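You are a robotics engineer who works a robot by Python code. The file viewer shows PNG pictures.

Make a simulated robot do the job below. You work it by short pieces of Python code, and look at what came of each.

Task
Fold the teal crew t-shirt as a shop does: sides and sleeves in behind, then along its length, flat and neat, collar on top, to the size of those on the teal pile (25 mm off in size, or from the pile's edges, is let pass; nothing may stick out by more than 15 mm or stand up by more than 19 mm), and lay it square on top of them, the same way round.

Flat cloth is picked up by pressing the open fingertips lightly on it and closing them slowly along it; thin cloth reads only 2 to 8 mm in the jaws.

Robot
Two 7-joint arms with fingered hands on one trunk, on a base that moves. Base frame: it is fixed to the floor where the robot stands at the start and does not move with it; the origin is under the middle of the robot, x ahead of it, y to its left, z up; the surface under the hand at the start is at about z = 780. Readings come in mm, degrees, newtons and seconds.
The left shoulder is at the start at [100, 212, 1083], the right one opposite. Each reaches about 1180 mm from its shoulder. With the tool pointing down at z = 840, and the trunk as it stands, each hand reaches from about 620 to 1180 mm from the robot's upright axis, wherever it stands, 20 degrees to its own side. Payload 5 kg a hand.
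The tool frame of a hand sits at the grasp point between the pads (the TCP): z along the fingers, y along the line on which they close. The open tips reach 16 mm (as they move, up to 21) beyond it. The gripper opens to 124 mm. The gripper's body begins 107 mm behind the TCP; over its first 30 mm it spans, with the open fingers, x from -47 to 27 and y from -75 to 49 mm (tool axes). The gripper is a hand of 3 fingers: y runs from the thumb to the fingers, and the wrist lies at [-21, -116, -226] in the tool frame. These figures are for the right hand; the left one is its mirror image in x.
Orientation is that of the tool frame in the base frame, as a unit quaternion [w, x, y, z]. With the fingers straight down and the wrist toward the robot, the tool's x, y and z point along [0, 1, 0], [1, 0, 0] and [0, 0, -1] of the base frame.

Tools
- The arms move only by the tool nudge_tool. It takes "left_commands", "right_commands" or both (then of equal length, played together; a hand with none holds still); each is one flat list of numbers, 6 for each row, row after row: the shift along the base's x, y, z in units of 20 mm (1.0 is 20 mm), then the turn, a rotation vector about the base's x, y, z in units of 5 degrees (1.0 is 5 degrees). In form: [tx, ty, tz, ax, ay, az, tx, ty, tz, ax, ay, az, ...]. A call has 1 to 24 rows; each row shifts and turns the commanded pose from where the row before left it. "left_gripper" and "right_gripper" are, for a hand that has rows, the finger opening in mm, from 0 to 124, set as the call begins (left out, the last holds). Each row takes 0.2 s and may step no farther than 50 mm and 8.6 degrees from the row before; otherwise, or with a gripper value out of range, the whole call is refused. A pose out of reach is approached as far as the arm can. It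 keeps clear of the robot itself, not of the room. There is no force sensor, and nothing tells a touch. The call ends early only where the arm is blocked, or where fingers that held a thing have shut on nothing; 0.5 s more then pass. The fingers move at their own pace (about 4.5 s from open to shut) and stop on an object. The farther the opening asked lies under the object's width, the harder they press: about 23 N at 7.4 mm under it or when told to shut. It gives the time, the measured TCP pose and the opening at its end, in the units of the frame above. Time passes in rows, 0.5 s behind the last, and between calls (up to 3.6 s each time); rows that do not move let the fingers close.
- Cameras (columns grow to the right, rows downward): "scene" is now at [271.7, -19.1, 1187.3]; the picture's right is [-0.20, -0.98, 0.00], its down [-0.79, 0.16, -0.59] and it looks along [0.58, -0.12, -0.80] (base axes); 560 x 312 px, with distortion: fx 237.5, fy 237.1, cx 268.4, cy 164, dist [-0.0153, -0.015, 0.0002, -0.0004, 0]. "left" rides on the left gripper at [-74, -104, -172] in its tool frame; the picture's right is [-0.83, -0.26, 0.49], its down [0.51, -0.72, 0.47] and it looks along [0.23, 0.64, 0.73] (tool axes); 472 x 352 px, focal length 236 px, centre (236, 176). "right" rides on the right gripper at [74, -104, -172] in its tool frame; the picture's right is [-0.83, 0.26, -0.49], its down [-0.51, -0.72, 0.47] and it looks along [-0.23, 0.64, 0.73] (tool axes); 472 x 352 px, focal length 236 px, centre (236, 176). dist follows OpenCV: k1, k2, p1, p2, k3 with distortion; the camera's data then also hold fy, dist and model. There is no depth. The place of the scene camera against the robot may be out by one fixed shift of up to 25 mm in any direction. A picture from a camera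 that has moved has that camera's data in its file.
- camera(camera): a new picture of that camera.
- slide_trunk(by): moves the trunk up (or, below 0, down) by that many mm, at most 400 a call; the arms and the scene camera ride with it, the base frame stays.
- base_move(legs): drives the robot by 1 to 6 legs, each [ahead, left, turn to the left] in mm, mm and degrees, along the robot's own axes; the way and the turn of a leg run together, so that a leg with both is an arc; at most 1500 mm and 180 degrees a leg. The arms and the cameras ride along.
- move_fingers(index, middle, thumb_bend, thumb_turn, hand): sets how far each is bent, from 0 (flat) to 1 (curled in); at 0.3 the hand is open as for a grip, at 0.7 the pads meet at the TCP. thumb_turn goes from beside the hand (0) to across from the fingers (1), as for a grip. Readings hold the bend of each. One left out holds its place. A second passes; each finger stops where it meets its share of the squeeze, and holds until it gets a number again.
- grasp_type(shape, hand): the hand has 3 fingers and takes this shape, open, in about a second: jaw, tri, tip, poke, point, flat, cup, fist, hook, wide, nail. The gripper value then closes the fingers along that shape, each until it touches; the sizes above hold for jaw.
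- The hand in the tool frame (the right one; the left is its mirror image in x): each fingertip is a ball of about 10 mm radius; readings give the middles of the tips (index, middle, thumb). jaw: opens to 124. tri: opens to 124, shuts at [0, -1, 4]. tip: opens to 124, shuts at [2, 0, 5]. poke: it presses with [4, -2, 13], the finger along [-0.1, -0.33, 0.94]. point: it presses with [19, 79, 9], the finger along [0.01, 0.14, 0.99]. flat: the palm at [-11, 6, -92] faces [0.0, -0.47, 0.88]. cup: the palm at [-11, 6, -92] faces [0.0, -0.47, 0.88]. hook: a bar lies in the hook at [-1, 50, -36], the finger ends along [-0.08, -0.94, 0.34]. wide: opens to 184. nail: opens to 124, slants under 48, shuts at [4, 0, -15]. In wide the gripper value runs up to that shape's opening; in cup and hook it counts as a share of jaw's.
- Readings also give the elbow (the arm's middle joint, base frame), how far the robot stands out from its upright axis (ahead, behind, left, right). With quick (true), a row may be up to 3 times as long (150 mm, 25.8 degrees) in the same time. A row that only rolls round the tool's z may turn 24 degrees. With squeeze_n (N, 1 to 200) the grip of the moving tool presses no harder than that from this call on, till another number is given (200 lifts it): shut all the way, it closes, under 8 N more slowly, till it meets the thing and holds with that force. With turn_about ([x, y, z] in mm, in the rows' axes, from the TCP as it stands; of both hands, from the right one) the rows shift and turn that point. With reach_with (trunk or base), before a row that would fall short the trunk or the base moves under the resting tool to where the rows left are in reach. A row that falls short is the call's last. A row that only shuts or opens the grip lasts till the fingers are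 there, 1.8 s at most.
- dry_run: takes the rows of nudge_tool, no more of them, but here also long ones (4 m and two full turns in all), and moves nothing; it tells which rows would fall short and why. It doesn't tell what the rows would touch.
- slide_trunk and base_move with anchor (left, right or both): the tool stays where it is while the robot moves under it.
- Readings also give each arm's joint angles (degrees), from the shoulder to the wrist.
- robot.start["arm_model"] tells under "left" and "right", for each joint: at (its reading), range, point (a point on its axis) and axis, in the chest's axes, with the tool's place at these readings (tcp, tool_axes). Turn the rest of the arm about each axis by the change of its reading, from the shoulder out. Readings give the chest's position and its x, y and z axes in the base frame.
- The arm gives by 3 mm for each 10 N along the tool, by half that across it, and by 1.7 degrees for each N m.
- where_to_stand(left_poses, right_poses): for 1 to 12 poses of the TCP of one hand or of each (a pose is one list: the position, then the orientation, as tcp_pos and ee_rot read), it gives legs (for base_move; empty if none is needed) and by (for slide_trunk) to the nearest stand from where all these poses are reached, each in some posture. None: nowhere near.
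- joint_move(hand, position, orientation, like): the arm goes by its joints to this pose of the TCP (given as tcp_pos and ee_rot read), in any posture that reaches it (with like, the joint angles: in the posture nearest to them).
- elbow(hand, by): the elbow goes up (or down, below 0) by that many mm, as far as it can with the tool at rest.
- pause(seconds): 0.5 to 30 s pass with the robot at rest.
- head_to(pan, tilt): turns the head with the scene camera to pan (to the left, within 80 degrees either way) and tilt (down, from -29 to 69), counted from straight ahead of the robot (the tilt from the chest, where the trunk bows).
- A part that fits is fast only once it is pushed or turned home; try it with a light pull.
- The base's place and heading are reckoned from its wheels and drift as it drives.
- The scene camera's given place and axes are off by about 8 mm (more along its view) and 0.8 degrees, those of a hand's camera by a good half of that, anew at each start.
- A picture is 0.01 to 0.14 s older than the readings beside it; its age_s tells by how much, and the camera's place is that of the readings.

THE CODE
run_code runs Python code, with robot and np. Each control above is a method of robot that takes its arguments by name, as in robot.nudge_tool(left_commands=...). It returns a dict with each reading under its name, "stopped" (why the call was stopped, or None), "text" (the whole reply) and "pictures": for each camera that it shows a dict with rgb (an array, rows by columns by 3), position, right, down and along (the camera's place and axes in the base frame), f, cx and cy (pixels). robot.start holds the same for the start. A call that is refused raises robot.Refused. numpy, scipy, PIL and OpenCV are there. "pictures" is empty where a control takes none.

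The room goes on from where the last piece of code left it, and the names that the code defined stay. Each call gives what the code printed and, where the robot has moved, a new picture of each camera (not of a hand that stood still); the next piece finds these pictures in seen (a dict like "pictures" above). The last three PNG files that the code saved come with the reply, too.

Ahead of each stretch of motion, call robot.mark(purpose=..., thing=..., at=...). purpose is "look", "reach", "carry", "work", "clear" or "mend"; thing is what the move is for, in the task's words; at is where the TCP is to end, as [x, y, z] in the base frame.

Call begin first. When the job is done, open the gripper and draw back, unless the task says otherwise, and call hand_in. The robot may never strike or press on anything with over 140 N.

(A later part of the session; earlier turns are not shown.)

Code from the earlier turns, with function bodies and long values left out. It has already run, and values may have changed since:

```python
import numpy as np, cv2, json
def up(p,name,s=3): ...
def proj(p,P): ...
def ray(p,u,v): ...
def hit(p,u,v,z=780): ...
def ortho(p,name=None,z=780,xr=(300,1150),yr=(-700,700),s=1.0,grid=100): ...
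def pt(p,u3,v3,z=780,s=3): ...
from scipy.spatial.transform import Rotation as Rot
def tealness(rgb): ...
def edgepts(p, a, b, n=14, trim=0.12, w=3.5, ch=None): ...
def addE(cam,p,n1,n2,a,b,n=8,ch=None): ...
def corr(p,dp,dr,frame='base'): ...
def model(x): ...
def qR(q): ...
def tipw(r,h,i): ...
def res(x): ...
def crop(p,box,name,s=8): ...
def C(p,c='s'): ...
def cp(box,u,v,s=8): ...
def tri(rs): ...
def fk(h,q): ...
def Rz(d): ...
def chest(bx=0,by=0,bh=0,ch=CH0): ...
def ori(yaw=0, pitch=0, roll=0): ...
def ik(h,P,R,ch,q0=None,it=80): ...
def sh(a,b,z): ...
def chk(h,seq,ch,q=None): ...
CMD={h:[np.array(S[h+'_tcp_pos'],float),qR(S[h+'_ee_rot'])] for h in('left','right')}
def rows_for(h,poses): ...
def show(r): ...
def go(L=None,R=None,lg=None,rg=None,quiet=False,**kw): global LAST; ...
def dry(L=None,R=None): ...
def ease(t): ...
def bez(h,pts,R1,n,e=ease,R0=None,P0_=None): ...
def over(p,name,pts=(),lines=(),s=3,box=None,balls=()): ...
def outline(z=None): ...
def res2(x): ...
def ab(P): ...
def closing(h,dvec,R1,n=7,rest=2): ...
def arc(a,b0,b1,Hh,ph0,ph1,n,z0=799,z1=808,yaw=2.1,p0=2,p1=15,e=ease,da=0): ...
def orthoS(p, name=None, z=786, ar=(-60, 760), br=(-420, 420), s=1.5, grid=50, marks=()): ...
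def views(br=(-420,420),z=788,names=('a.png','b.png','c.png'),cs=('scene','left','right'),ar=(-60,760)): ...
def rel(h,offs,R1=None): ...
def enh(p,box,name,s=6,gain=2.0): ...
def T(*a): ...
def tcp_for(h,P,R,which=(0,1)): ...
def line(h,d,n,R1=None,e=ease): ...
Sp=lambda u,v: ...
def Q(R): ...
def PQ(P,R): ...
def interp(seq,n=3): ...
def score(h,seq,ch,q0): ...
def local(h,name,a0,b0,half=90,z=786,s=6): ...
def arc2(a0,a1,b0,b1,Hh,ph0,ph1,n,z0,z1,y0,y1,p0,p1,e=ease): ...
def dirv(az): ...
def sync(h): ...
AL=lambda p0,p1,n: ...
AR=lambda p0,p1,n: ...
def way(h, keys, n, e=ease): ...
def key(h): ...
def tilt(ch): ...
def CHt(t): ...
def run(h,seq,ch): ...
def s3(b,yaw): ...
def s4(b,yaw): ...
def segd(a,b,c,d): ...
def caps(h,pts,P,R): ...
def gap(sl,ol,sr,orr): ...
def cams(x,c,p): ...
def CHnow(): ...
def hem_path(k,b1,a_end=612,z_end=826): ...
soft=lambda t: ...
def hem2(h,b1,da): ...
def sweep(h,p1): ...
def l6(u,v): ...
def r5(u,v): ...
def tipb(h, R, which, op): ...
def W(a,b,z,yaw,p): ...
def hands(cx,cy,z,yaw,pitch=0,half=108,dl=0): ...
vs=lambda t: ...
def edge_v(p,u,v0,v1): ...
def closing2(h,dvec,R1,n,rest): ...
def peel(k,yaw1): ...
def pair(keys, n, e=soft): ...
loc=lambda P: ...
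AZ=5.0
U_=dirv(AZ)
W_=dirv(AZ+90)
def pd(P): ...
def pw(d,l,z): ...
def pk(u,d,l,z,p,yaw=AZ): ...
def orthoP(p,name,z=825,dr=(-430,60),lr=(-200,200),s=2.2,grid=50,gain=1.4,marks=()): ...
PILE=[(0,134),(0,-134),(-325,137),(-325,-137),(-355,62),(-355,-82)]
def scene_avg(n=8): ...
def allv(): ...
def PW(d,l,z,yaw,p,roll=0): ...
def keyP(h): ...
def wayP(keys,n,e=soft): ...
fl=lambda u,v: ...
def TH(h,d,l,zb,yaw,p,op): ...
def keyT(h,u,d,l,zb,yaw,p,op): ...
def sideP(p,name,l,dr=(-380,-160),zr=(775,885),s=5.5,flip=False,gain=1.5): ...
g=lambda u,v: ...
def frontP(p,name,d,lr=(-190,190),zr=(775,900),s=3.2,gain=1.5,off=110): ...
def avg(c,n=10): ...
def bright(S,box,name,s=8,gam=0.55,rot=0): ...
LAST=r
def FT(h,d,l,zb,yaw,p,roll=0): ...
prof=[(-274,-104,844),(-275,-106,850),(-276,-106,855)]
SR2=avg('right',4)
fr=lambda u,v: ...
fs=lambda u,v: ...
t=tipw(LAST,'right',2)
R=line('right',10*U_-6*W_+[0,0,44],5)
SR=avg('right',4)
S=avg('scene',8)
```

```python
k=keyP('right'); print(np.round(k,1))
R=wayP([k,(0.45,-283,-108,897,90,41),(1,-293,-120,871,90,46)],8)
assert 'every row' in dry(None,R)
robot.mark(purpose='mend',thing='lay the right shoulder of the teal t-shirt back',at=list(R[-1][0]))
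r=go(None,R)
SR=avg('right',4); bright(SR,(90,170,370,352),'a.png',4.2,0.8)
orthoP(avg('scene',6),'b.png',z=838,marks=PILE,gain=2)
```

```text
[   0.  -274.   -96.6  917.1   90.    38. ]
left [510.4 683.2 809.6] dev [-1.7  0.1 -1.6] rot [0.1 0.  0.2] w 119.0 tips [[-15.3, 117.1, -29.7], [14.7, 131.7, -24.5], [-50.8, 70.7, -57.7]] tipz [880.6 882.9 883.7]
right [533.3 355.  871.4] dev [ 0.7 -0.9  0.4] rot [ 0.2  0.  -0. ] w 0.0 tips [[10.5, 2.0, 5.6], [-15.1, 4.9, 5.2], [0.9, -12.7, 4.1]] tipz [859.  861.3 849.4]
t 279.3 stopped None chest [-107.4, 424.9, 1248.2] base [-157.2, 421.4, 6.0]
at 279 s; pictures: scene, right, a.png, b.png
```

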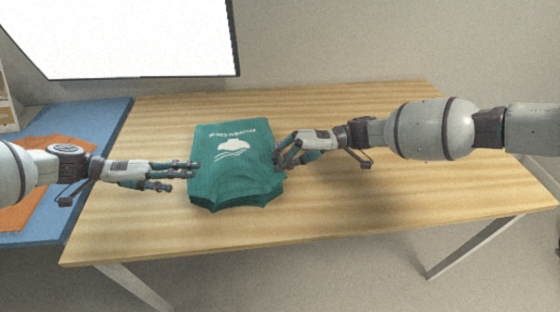

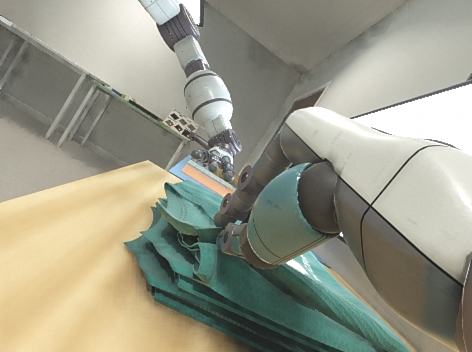

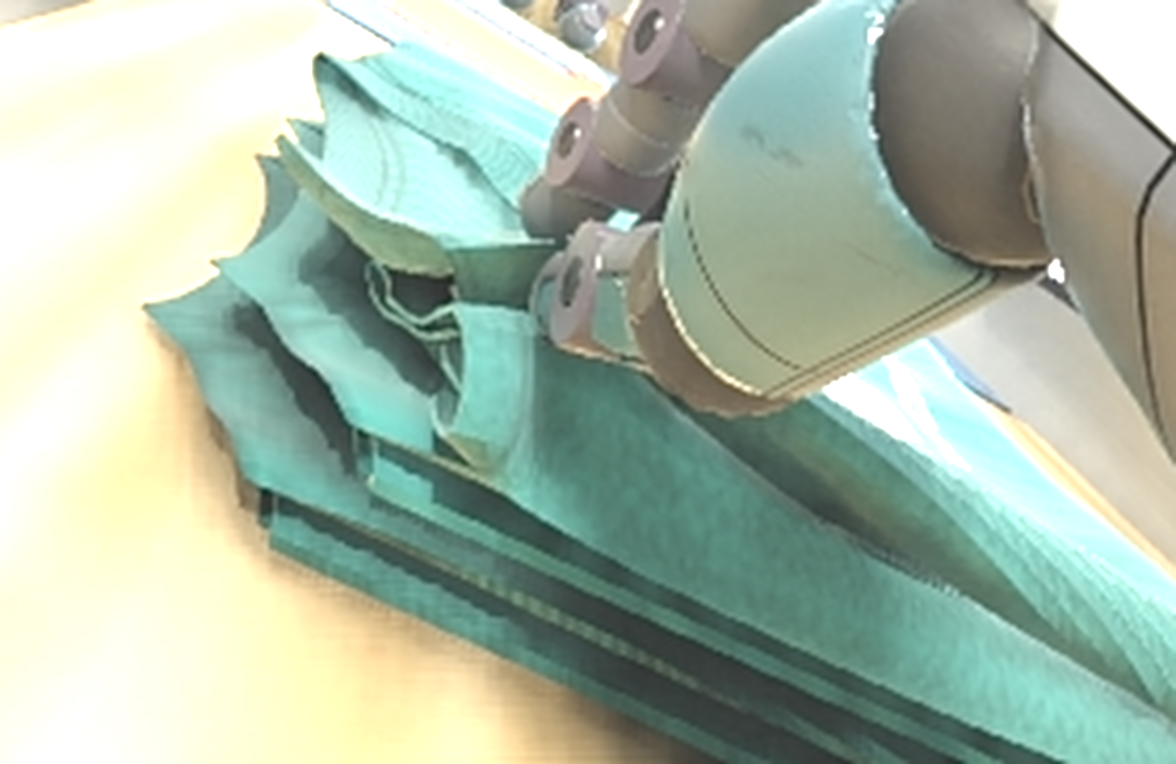

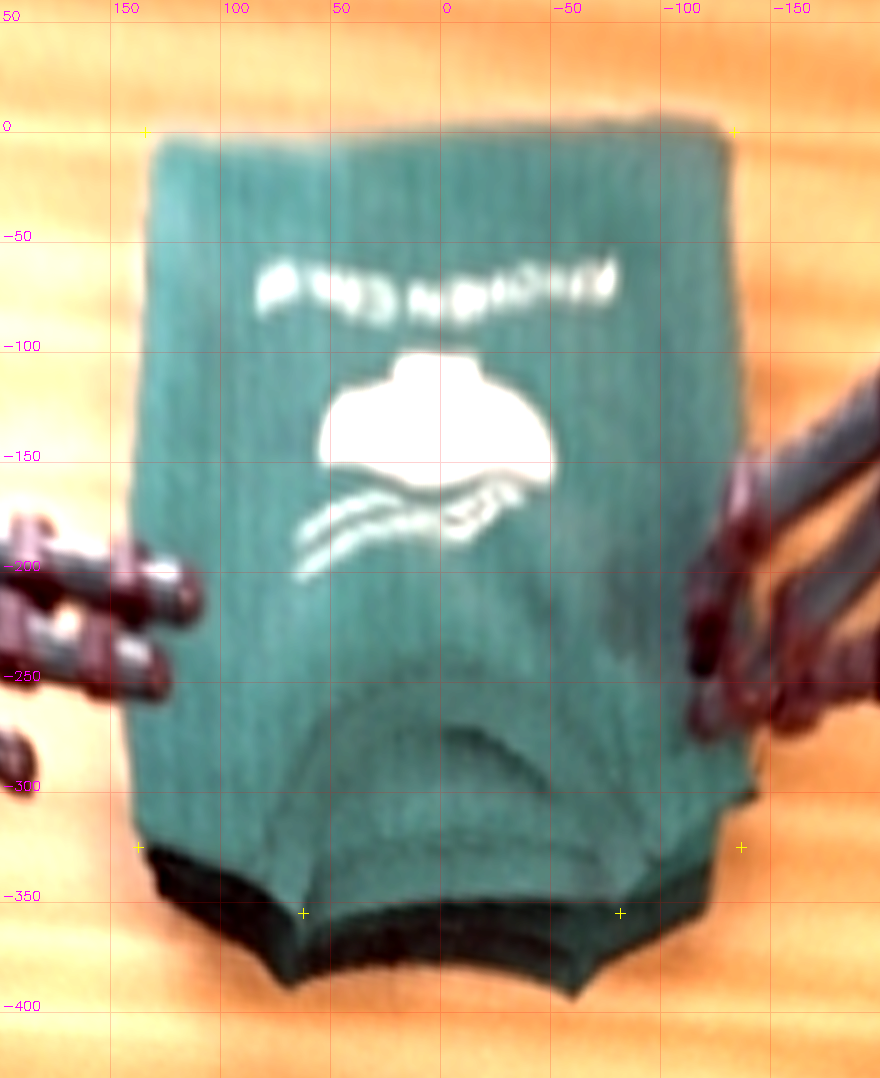

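```python
t=tipw(LAST,'right',2); print(pd(t),t[2]-10)
prof=[(-125,851,5),(-125,853,9),(-126,855,14),(-130,856,19),(-137,857,22),(-147,859,22),(-158,863,22),(-168,869,22),(-174,875,22)]
R=[TH('right',-293,l,z-0.5,90,46,op) for l,z,op in prof]
assert 'every row' in dry(None,R)
robot.mark(purpose='clear',thing='right shoulder of the teal t-shirt',at=list(R[-1][0]))
r=go(None,R,rg=22)
SR=avg('right',4); sideP(SR,'a.png',-137,dr=(-380,20),s=3)
orthoP(avg('scene',6),'b.png',z=836,marks=PILE,gain=2)
```

```text
[-293.3 -126.8] 849.3956418968237
left [510.4 683.2 809.6] dev [-1.7  0.1 -1.6] rot [0.1 0.  0.2] w 119.0 tips [[-15.3, 117.1, -29.7], [14.7, 131.7, -24.5], [-50.8, 70.7, -57.7]] tipz [880.6 882.9 883.7]
right [537.  311.7 902.5] dev [ 0.7 -2.1  0.1] rot [ 0.2  0.1 -0.1] w 23.0 tips [[7.7, 21.8, 5.5], [-15.3, 20.4, 5.4], [0.1, -22.0, 3.7]] tipz [904.4 903.5 874.1]
t 281.5 stopped None chest [-107.5, 424.9, 1248.2] base [-157.2, 421.4, 6.0]
at 282 s; pictures: scene, right, a.png, b.png
```

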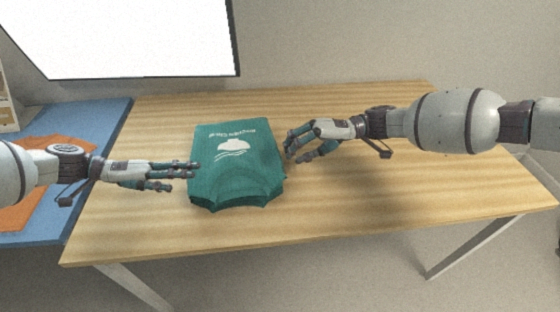

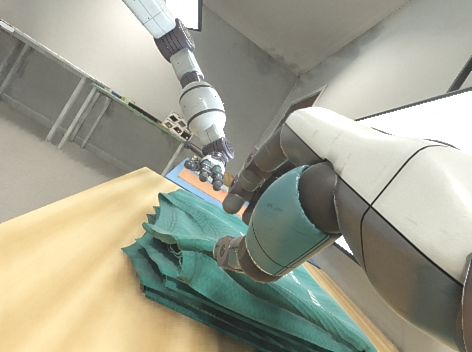

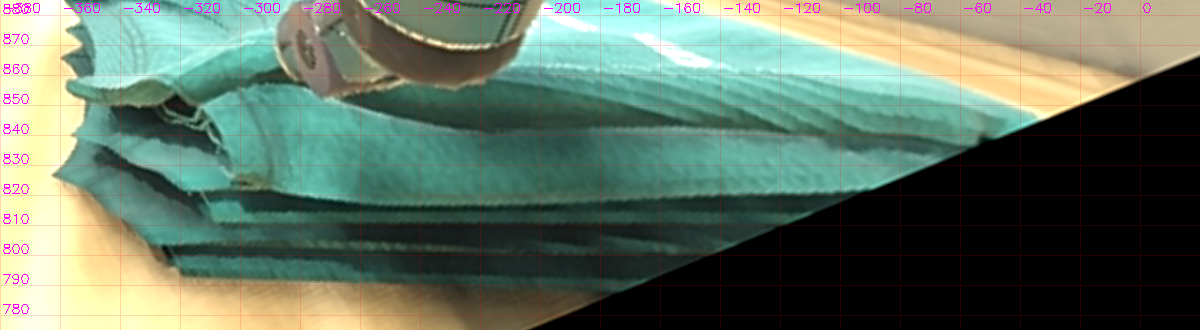

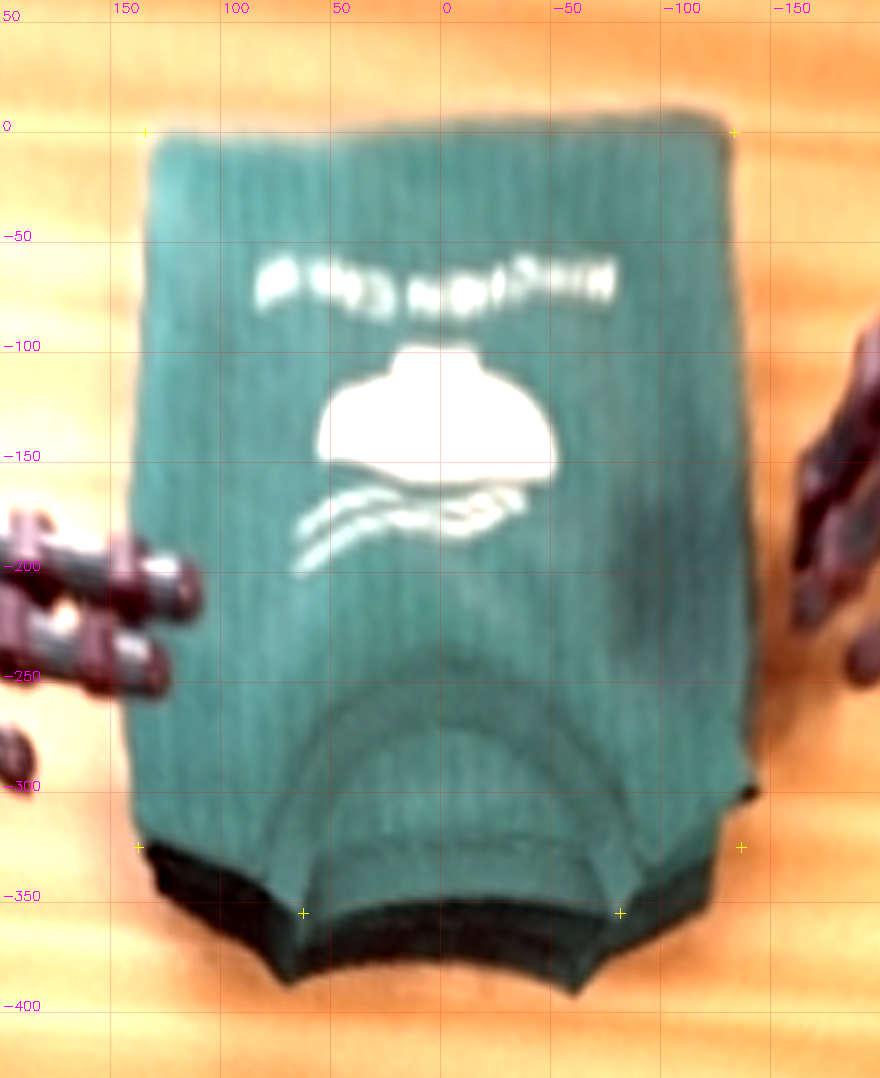

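```python
robot.mark(purpose='mend',thing='press the right hem flap of the teal t-shirt in and flat',at=list(pw(-305,-225,750)))
r=robot.grasp_type(shape='flat',hand='right'); LAST=r
TF={'left':np.array([-0.5,124.5,-27.0]),'right':np.array([0.5,124.5,-27.0])}
def FT(h,d,l,zb,yaw,p,roll=0):
    Rm=ori(AZ+yaw,p,roll); return (pw(d,l,zb)+[0,0,10]-Rm@TF[h],Rm)
Pg,Rg=FT('right',-283,-166,851,78,29)
R=bez('right',[Pg+[0,-25,70],Pg],Rg,9)
t=dry(None,R); print(t); assert 'every row' in t
r=go(None,R); print(r['right_joint angles'],r['right_elbow'])
print([np.round([*pd(tipw(r,'right',i)),tipw(r,'right',i)[2]-10]) for i in range(3)])
SR=avg('right',3); bright(SR,(150,40,472,330),'a.png',3.6,0.9)
```

```text
every row is in reach
right fingertips at the last pose, as now bent (base frame): [[531.0, 303.0, 857.0], [564.0, 312.0, 856.0], [481.0, 250.0, 858.0]]
left [510.5 683.1 809.6] dev [-1.6  0.  -1.6] rot [0.1 0.  0.2] w 119.0 tips [[-15.3, 117.1, -29.7], [14.7, 131.7, -24.5], [-50.8, 70.7, -57.7]] tipz [880.6 882.9 883.7]
right [536.2 214.1 777.8] dev [ 0.8 -1.7  0.8] rot [ 0.6 -0.4  0.2] w 0.0 tips [[16.4, 118.2, -30.2], [-16.0, 131.6, -24.6], [51.1, 69.4, -57.9]] tipz [852.4 854.3 852.1]
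t 284.8 stopped None chest [-107.5, 424.9, 1248.6] base [-157.2, 421.4, 6.0]
[110.1, 61.6, -121.6, 87.7, 2.0, 44.2, 58.7] [222.9, -162.0, 1188.8]
[array([-300., -172.,  852.]), array([-266., -165.,  854.]), array([-346., -220.,  852.])]
at 285 s; pictures: scene, right, a.png
```

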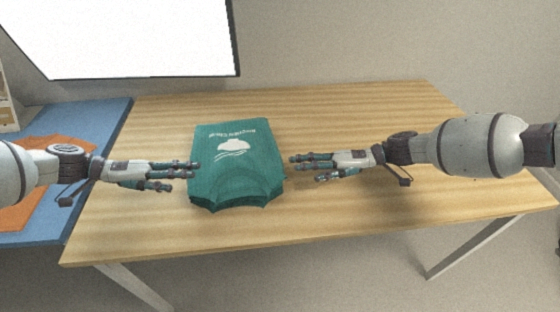

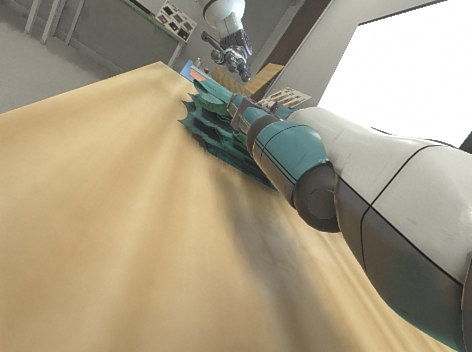

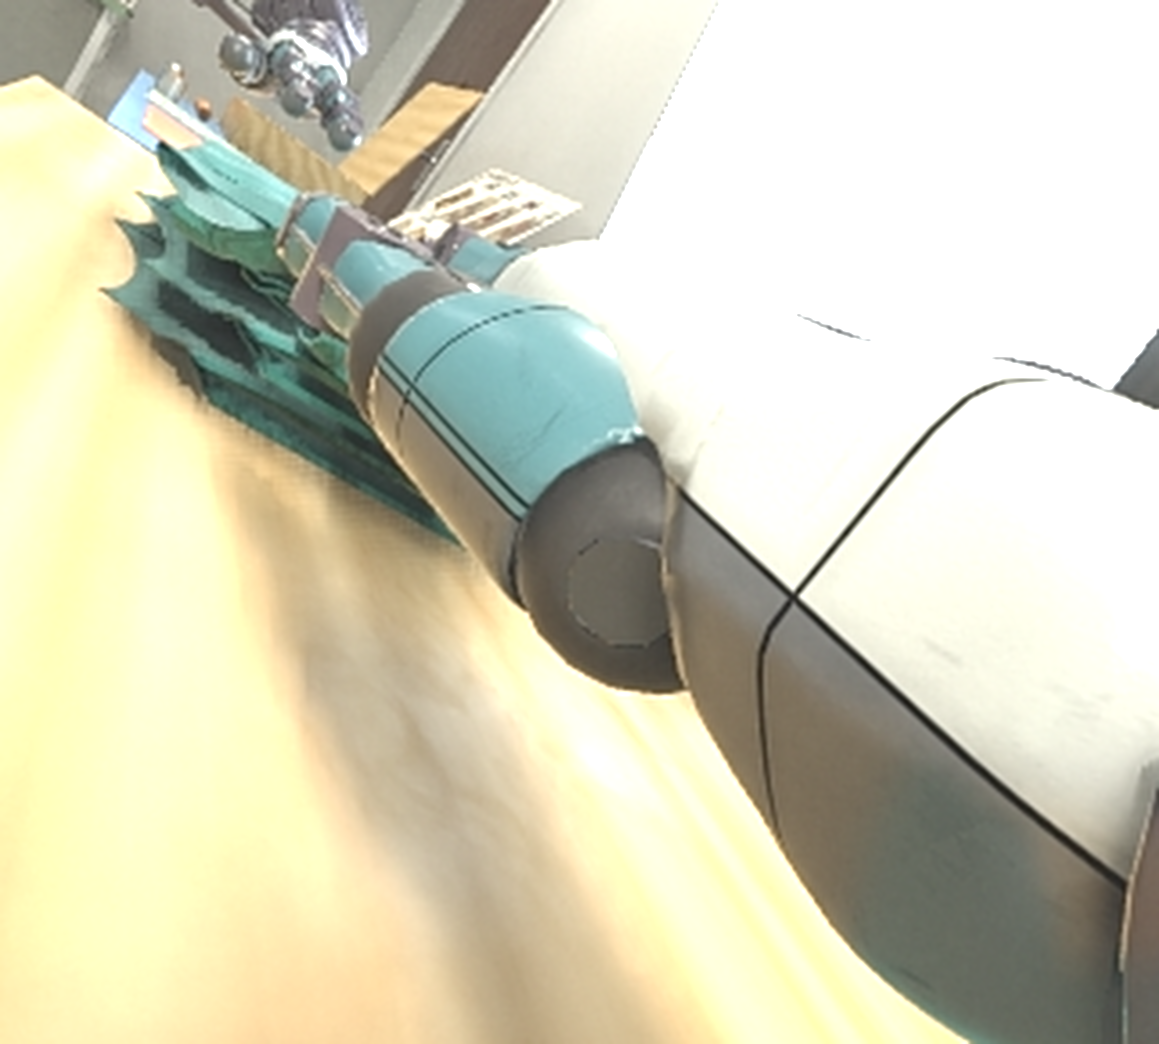

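```python
prof=[(-158,844,29.5),(-149,838,30),(-140,832,30.5),(-131,827,31),(-123,822,31),(-117,818,31),(-115,817,31)]
R=[FT('right',-283,l,z,78,p) for l,z,p in prof]
assert 'every row' in dry(None,R)
r=go(None,R); print([np.round([*pd(tipw(r,'right',i)),tipw(r,'right',i)[2]-10]) for i in range(3)])
S=avg('scene',6); bright(S,(225,140,305,215),'b.png',13,0.8)
prof=[(-115,824,31),(-116,833,31),(-121,840,30.5),(-132,845,30),(-146,849,30),(-158,856,29),(-163,868,28),(-158,882,27)]
R=[FT('right',-283,l,z,78,p) for l,z,p in prof]
assert 'every row' in dry(None,R)
r=go(None,R)
SR=avg('right',4); bright(SR,(150,70,400,290),'a.png',4.6,0.8)
orthoP(avg('scene',8),'c.png',z=834,marks=PILE,gain=2)
```

```text
left [510.4 683.  809.6] dev [-1.7 -0.1 -1.6] rot [0.1 0.  0.2] w 119.0 tips [[-15.3, 117.1, -29.7], [14.7, 131.7, -24.5], [-50.8, 70.7, -57.7]] tipz [880.6 882.9 883.7]
right [532.3 267.8 741.4] dev [ 1.  -1.8  1.7] rot [ 0.7 -0.   0.1] w 0.0 tips [[15.9, 119.2, -30.7], [-15.3, 132.9, -24.4], [51.1, 69.4, -57.9]] tipz [820.2 822.1 817.2]
t 286.6 stopped None chest [-107.6, 424.7, 1248.6] base [-157.2, 421.4, 6.0]
[array([-299., -121.,  820.]), array([-265., -113.,  822.]), array([-345., -169.,  817.])]
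left [510.5 683.2 809.5] dev [-1.6  0.1 -1.7] rot [0.1 0.  0.2] w 119.0 tips [[-15.3, 117.1, -29.7], [14.7, 131.7, -24.5], [-50.8, 70.7, -57.7]] tipz [880.5 882.8 883.6]
right [535.5 220.  811.8] dev [ 1.2 -0.9  0.4] rot [ 0.2 -0.3 -0.1] w 0.0 tips [[16.2, 118.9, -30.4], [-14.8, 131.6, -24.8], [51.1, 69.4, -57.9]] tipz [883.2 884.2 884.8]
t 288.8 stopped None chest [-107.8, 425.0, 1248.8] base [-157.2, 421.4, 6.0]
at 289 s; pictures: scene, right, b.png, a.png, c.png
```

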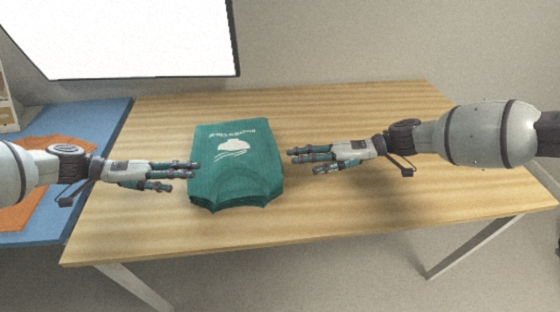

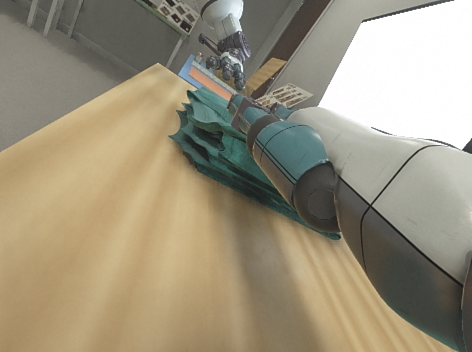

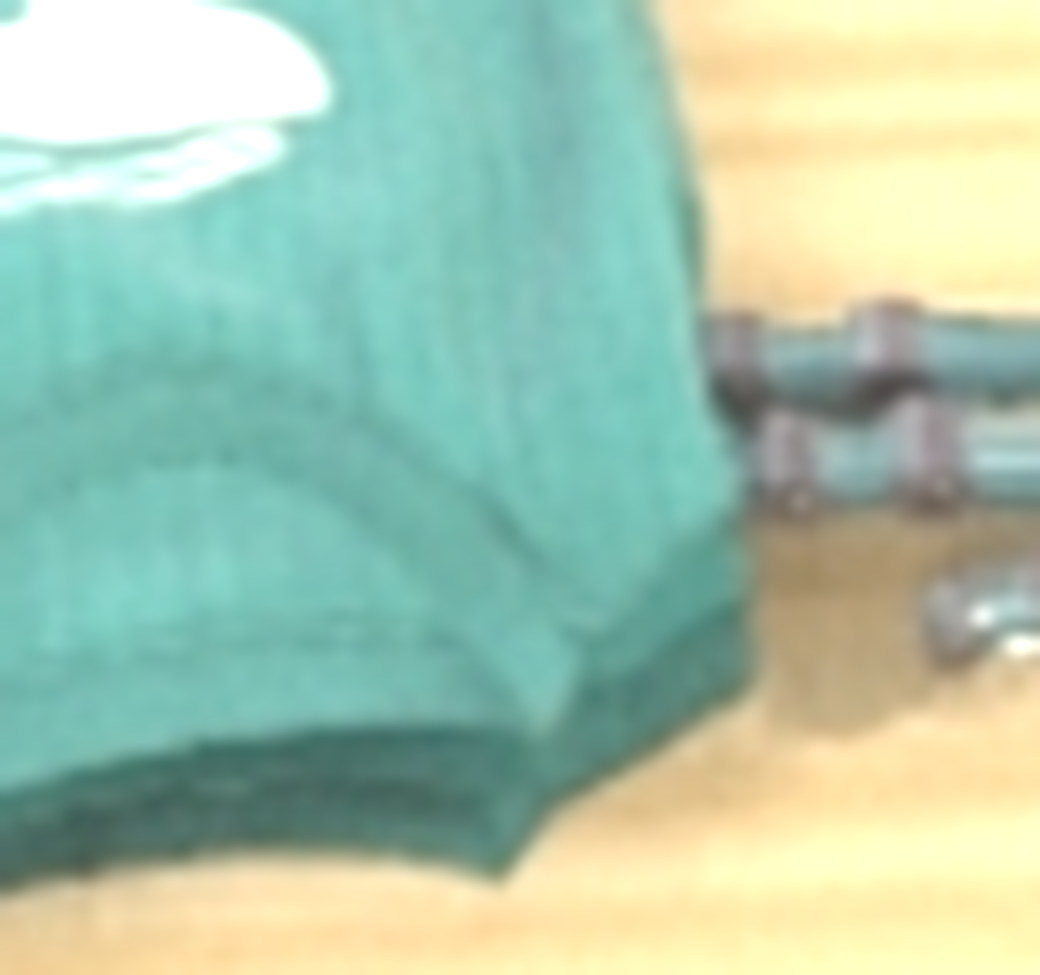

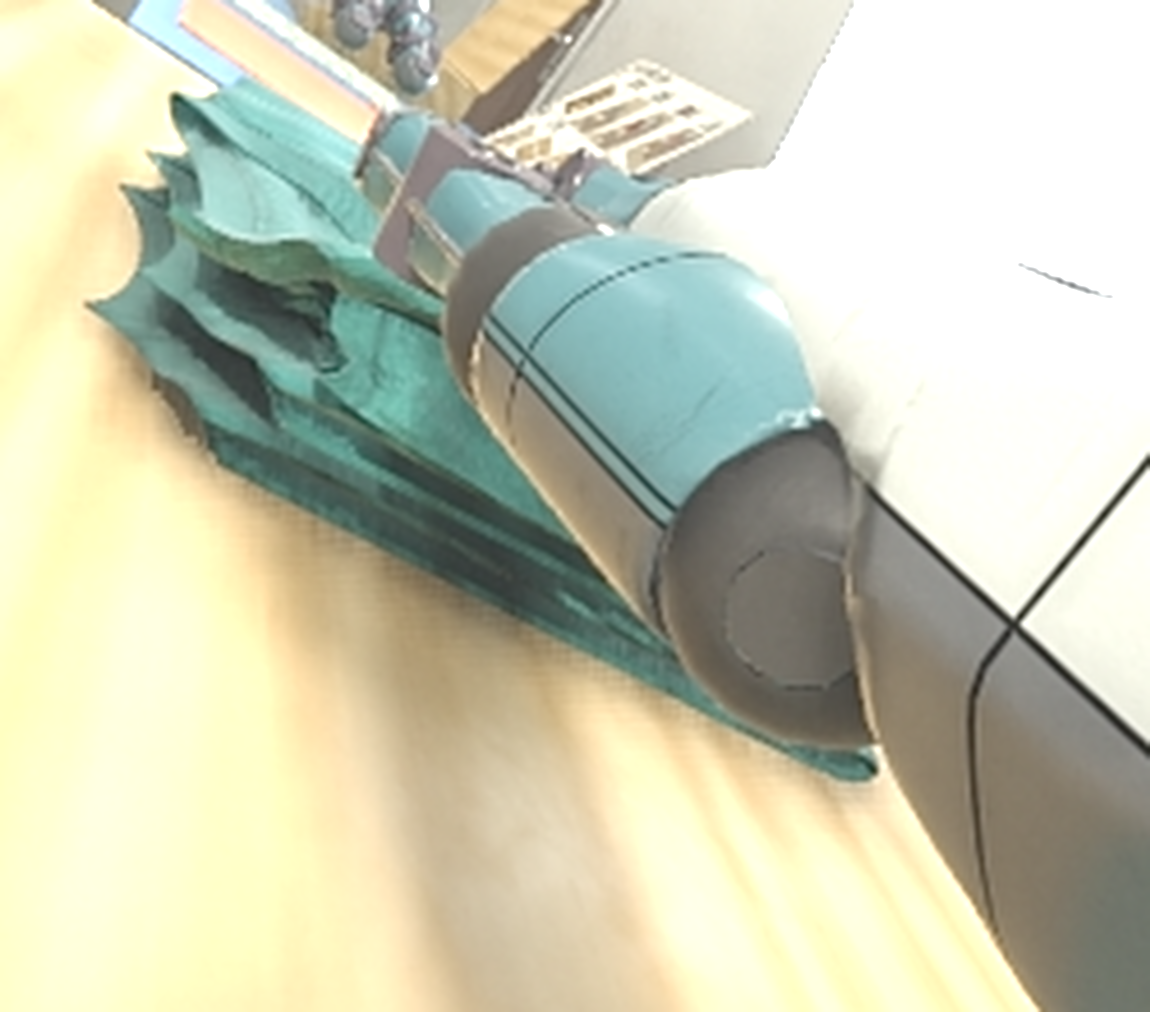

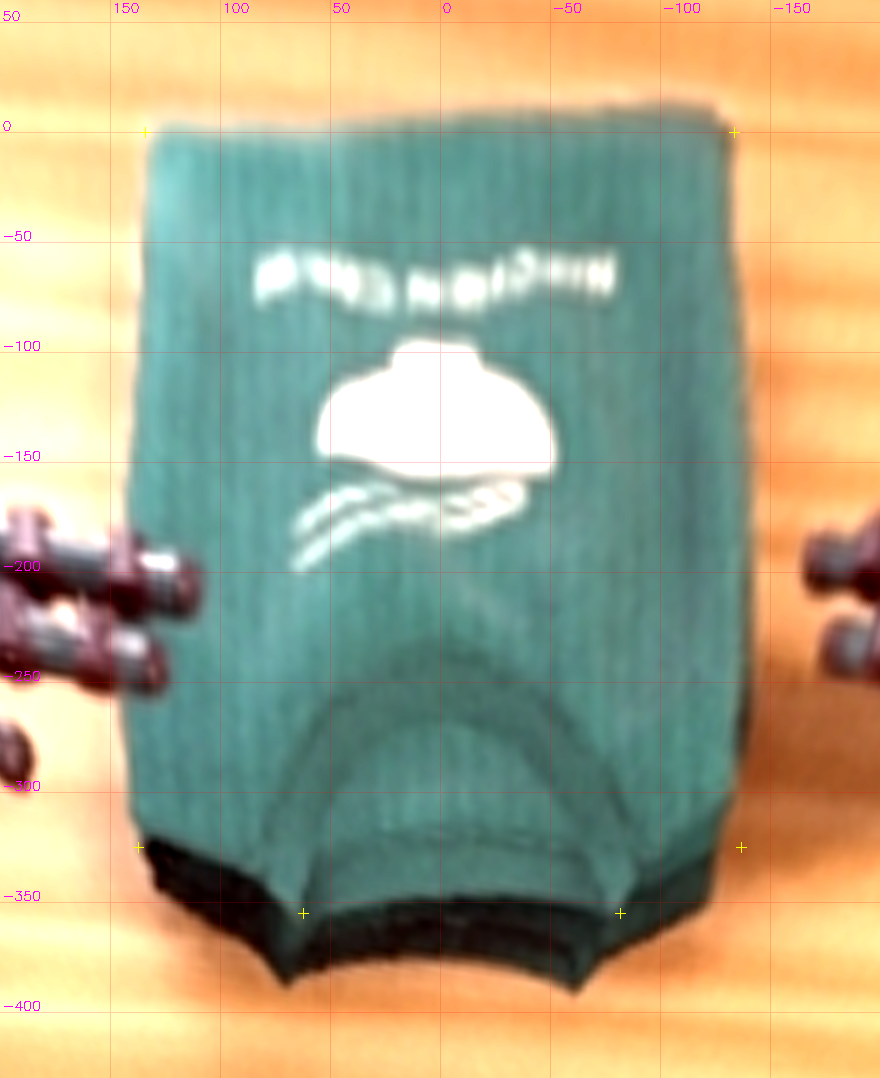

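```python
def pat(h,d0,d1,zlow,first=False):
    s=1 if h=='left' else -1; yaw=-90*s; out=[]
    if first: pts=[(d0+(d1-d0)*.4,135,884,27),(d0+(d1-d0)*.8,114,880,28),(d1,108,868,29.5)]
    else: pts=[(d0+(d1-d0)*.12,106,862,30),(d0+(d1-d0)*.5,108,872,29.5),(d0+(d1-d0)*.88,108,868,29.5)]
    pts+=[(d1,106,850,30.5),(d1,104,833,31),(d1,103,zlow+2,31),(d1,103,zlow,31),(d1,103,zlow+2,31),(d1,104,842,31)]
    return [FT(h,d,s*l,z,yaw,p) for d,l,z,p in pts]
R=pat('right',-283,-292,817,True)
R[0]=FT('right',-287,-138,884,82,27); R[1]=FT('right',-290,-116,880,86,28)
Pl,Rl=CMD['left']
L=[(Pl,Rl)]*9
R+=pat('right',-292,-208,817)
lt=[(-262,110,884,28),(-235,109,878,29),(-212,108,868,29.5)]
L+=[FT('left',d,l,z,-90,p) for d,l,z,p in lt]+pat('left',-290,-208,821)[3:]
R+=[FT('right',-198,-106,862,90,30),FT('right',-175,-108,874,90,29.5)]; L+=[FT('left',-198,106,862,-90,30),FT('left',-175,108,874,-90,29.5)]
for S_,h in((L,'left'),(R,'right')):
    P=np.array([CMD[h][0]]+[p for p,_ in S_]); Rr=[CMD[h][1]]+[m for _,m in S_]
    print(len(S_),np.linalg.norm(np.diff(P,axis=0),axis=1).max(),max(np.degrees(Rot.from_matrix(b@a.T).magnitude()) for a,b in zip(Rr[:-1],Rr[1:])))
t=dry(L,R); print(t); assert 'every row' in t
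robot.mark(purpose='work',thing='pat the folded teal t-shirt flat',at=list(R[-5][0]))
r=go(L,R)
SR=avg('right',4); bright(SR,(150,60,400,290),'a.png',4.6,0.8)
SL=avg('left',4); bright(SL,(72,60,322,290),'b.png',4.6,0.9)
orthoP(avg('scene',8),'c.png',z=834,marks=PILE,gain=2)
```

```text
20 28.17911120468629 1.0000000000000042
20 33.81751083096252 4.27189490309182
every row is in reach
left fingertips at the last pose, as now bent (base frame): [[613.0, 599.0, 881.0], [645.0, 587.0, 882.0], [574.0, 651.0, 882.0]]
right fingertips at the last pose, as now bent (base frame): [[635.0, 369.0, 884.0], [665.0, 385.0, 885.0], [605.0, 309.0, 884.0]]
left [621.8 688.  797.5] dev [-0.7 -0.1 -1.7] rot [ 0.2  0.1 -0.1] w 0.0 tips [[-16.2, 118.6, -30.2], [14.7, 131.7, -24.5], [-50.8, 70.7, -57.7]] tipz [871.9 873.3 872.5]
right [658.9 282.2 799. ] dev [ 1.  -1.3 -0.2] rot [ 0.4  0.  -0.1] w 0.0 tips [[16.2, 118.9, -30.4], [-15.1, 130.9, -23.6], [51.1, 69.4, -57.9]] tipz [874.7 874.8 873.8]
t 293.3 stopped None chest [-106.6, 424.9, 1248.3] base [-157.1, 421.4, 6.0]
at 293 s; pictures: scene, right, left, a.png, b.png, c.png
```

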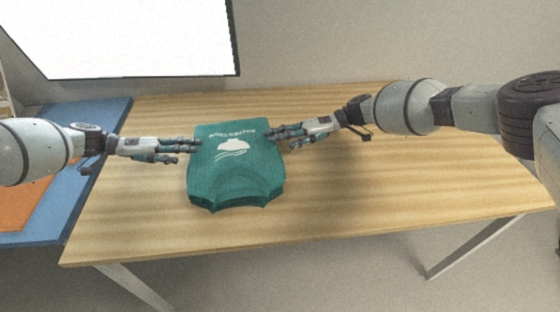

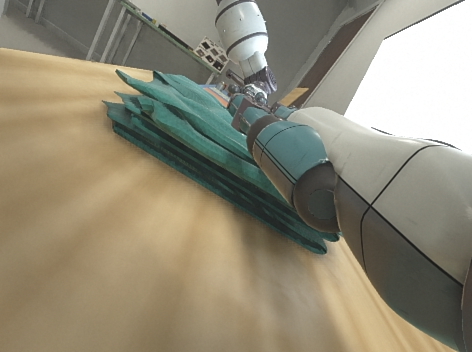

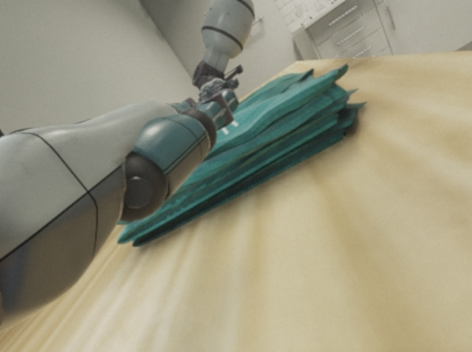

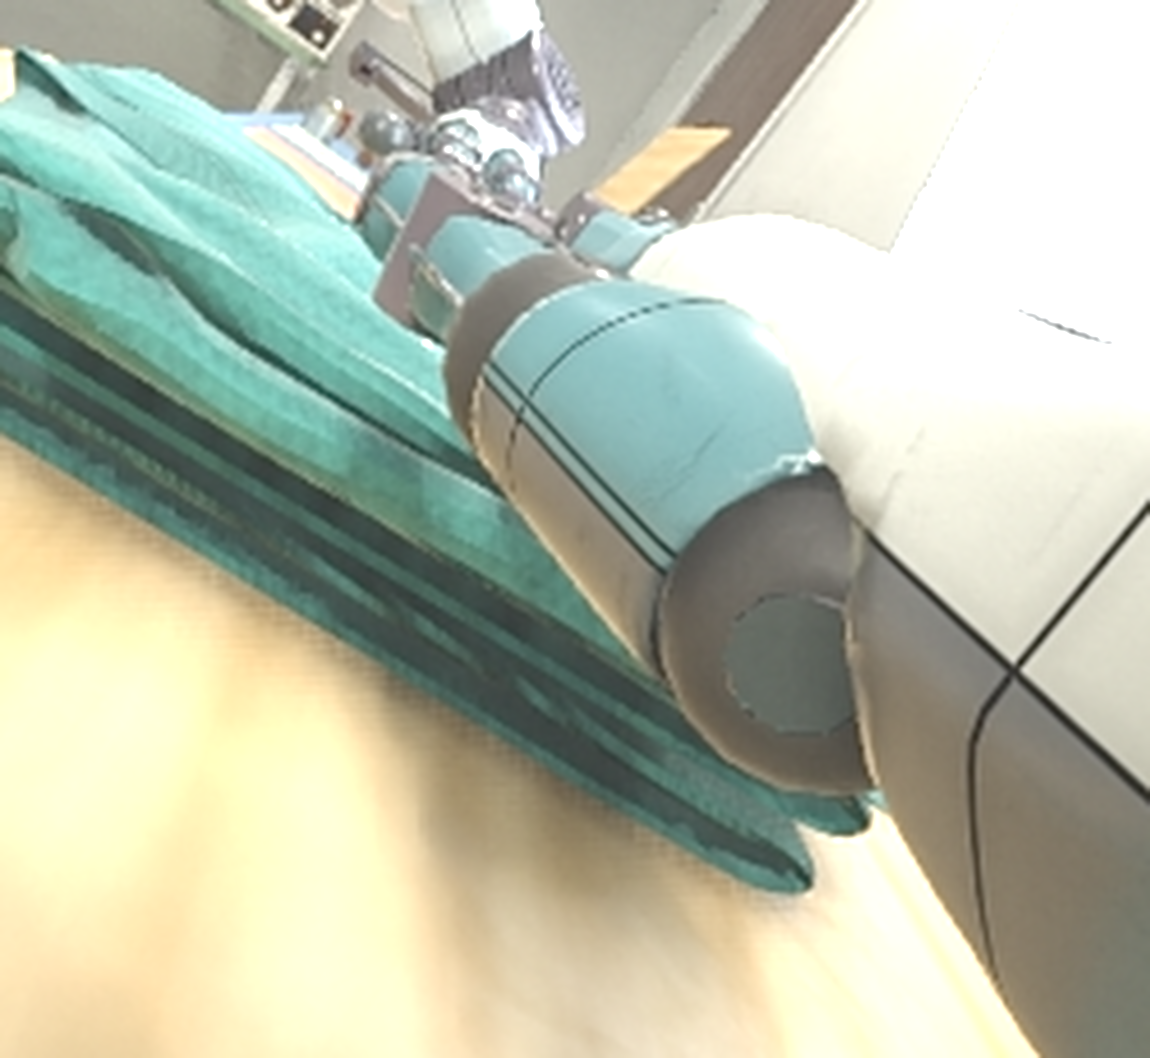

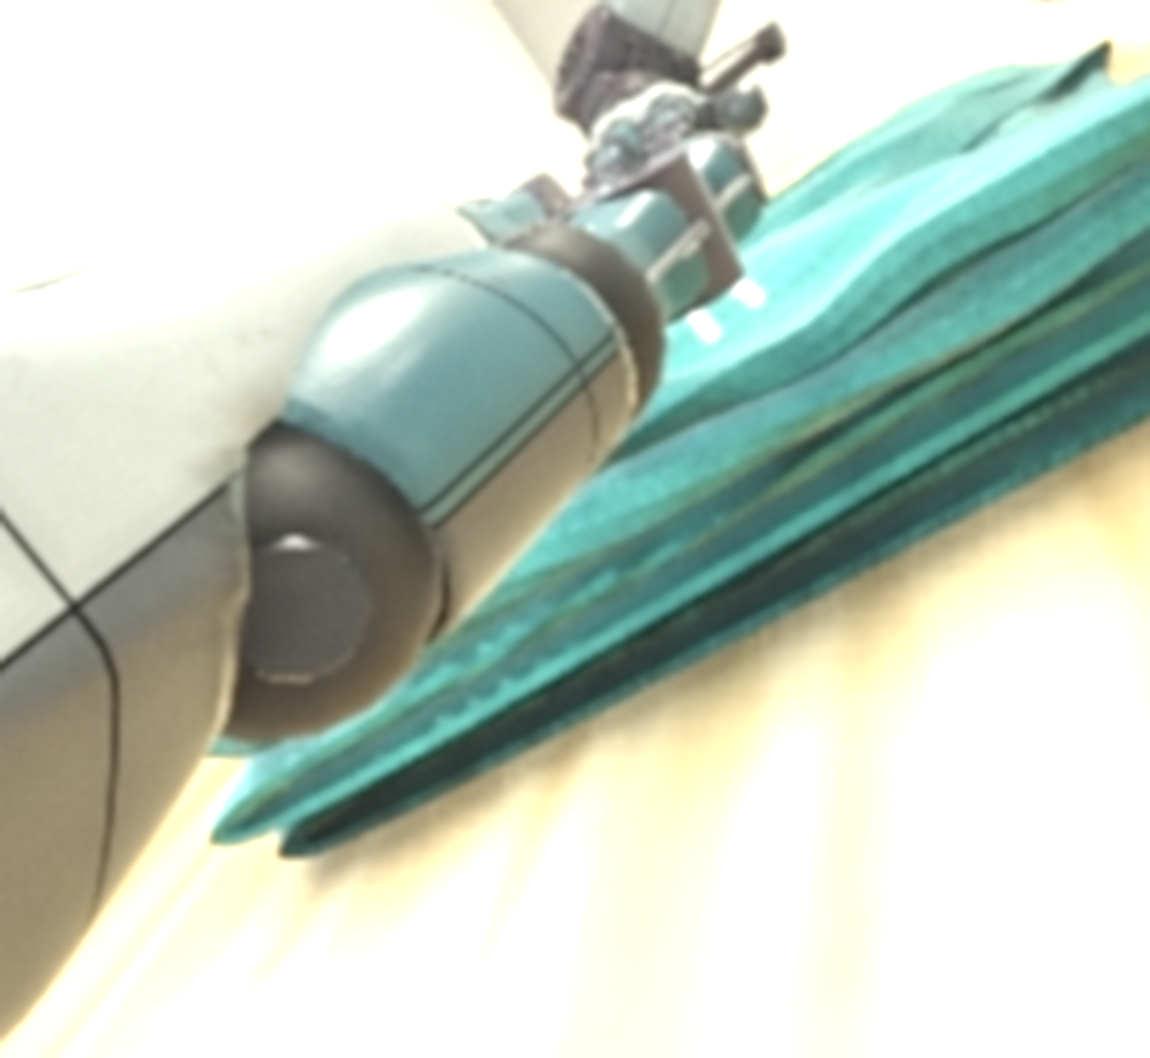

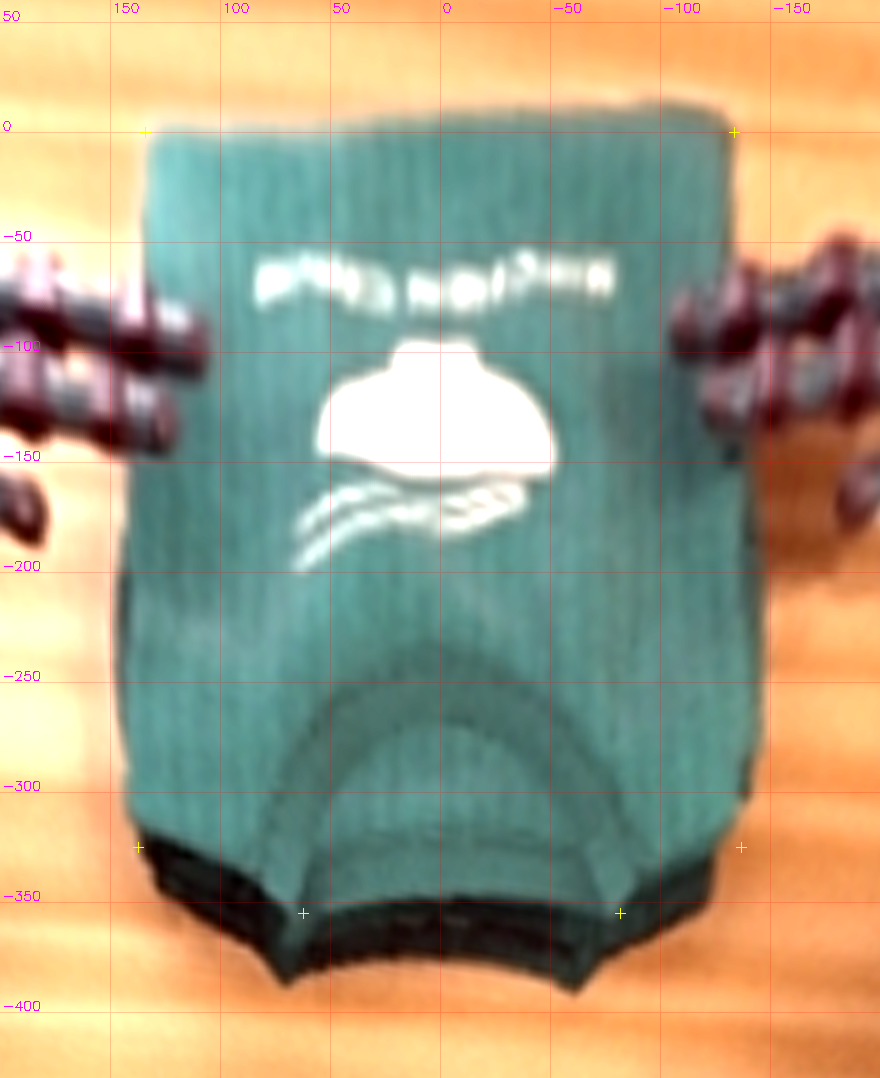

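```python
def spat(h,d0,d,dz,lend=110):
    s=1 if h=='left' else -1
    pts=[(d0+(d-d0)*.3,128,875,29.5),(d0+(d-d0)*.7,152,866,29.5),(d,165,850,30),(d,162,836,30.5),(d,153,829,31),(d,143,826,31),(d,134,823,31),(d,126,819,31),(d,118,817,31),(d,lend+1,817,31),(d,lend,817,31),
         (d,lend,824,31),(d,lend+2,833,31),(d,lend+10,839,30.5),(d,135,843,30),(d,150,847,30),(d,162,855,29.5),(d,166,868,29)]
    return [FT(h,dd,s*l,z+dz,-90*s,p) for dd,l,z,p in pts]
L=spat('left',-175,-230,2.5); R=spat('right',-175,-230,-0.5,109)
t=dry(L,R); print(t); assert 'every row' in t
robot.mark(purpose='mend',thing='push the bulging hem edges of the teal t-shirt in',at=list(R[10][0]))
r=go(L,R)
SR=avg('right',4); sideP(SR,'a.png',-137,dr=(-380,20),s=3)
SL=avg('left',4); sideP(SL,'b.png',137,dr=(-380,20),s=3,flip=True)
orthoP(avg('scene',8),'c.png',z=828,marks=PILE,gain=2)
```

```text
every row is in reach
left fingertips at the last pose, as now bent (base frame): [[554.0, 651.0, 878.0], [586.0, 640.0, 879.0], [514.0, 704.0, 879.0]]
right fingertips at the last pose, as now bent (base frame): [[586.0, 306.0, 878.0], [615.0, 323.0, 878.0], [556.0, 247.0, 878.0]]
left [561.4 742.  794. ] dev [-1.2  0.2 -2.5] rot [ 0.4 -0.2  0.3] w 119.0 tips [[-15.6, 118.6, -31.5], [14.7, 131.7, -24.5], [-50.8, 70.7, -57.7]] tipz [868.4 868.7 868.4]
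right [610.  219.2 794. ] dev [ 1.8 -1.   0.5] rot [ 0.5 -0.1 -0.1] w 119.0 tips [[16.5, 118.3, -29.8], [-15.1, 130.6, -23.9], [51.1, 69.4, -57.9]] tipz [868.1 869.1 868.4]
t 297.6 stopped None chest [-106.7, 425.1, 1248.1] base [-157.2, 421.4, 6.0]
at 298 s; pictures: scene, right, left, a.png, b.png, c.png
```

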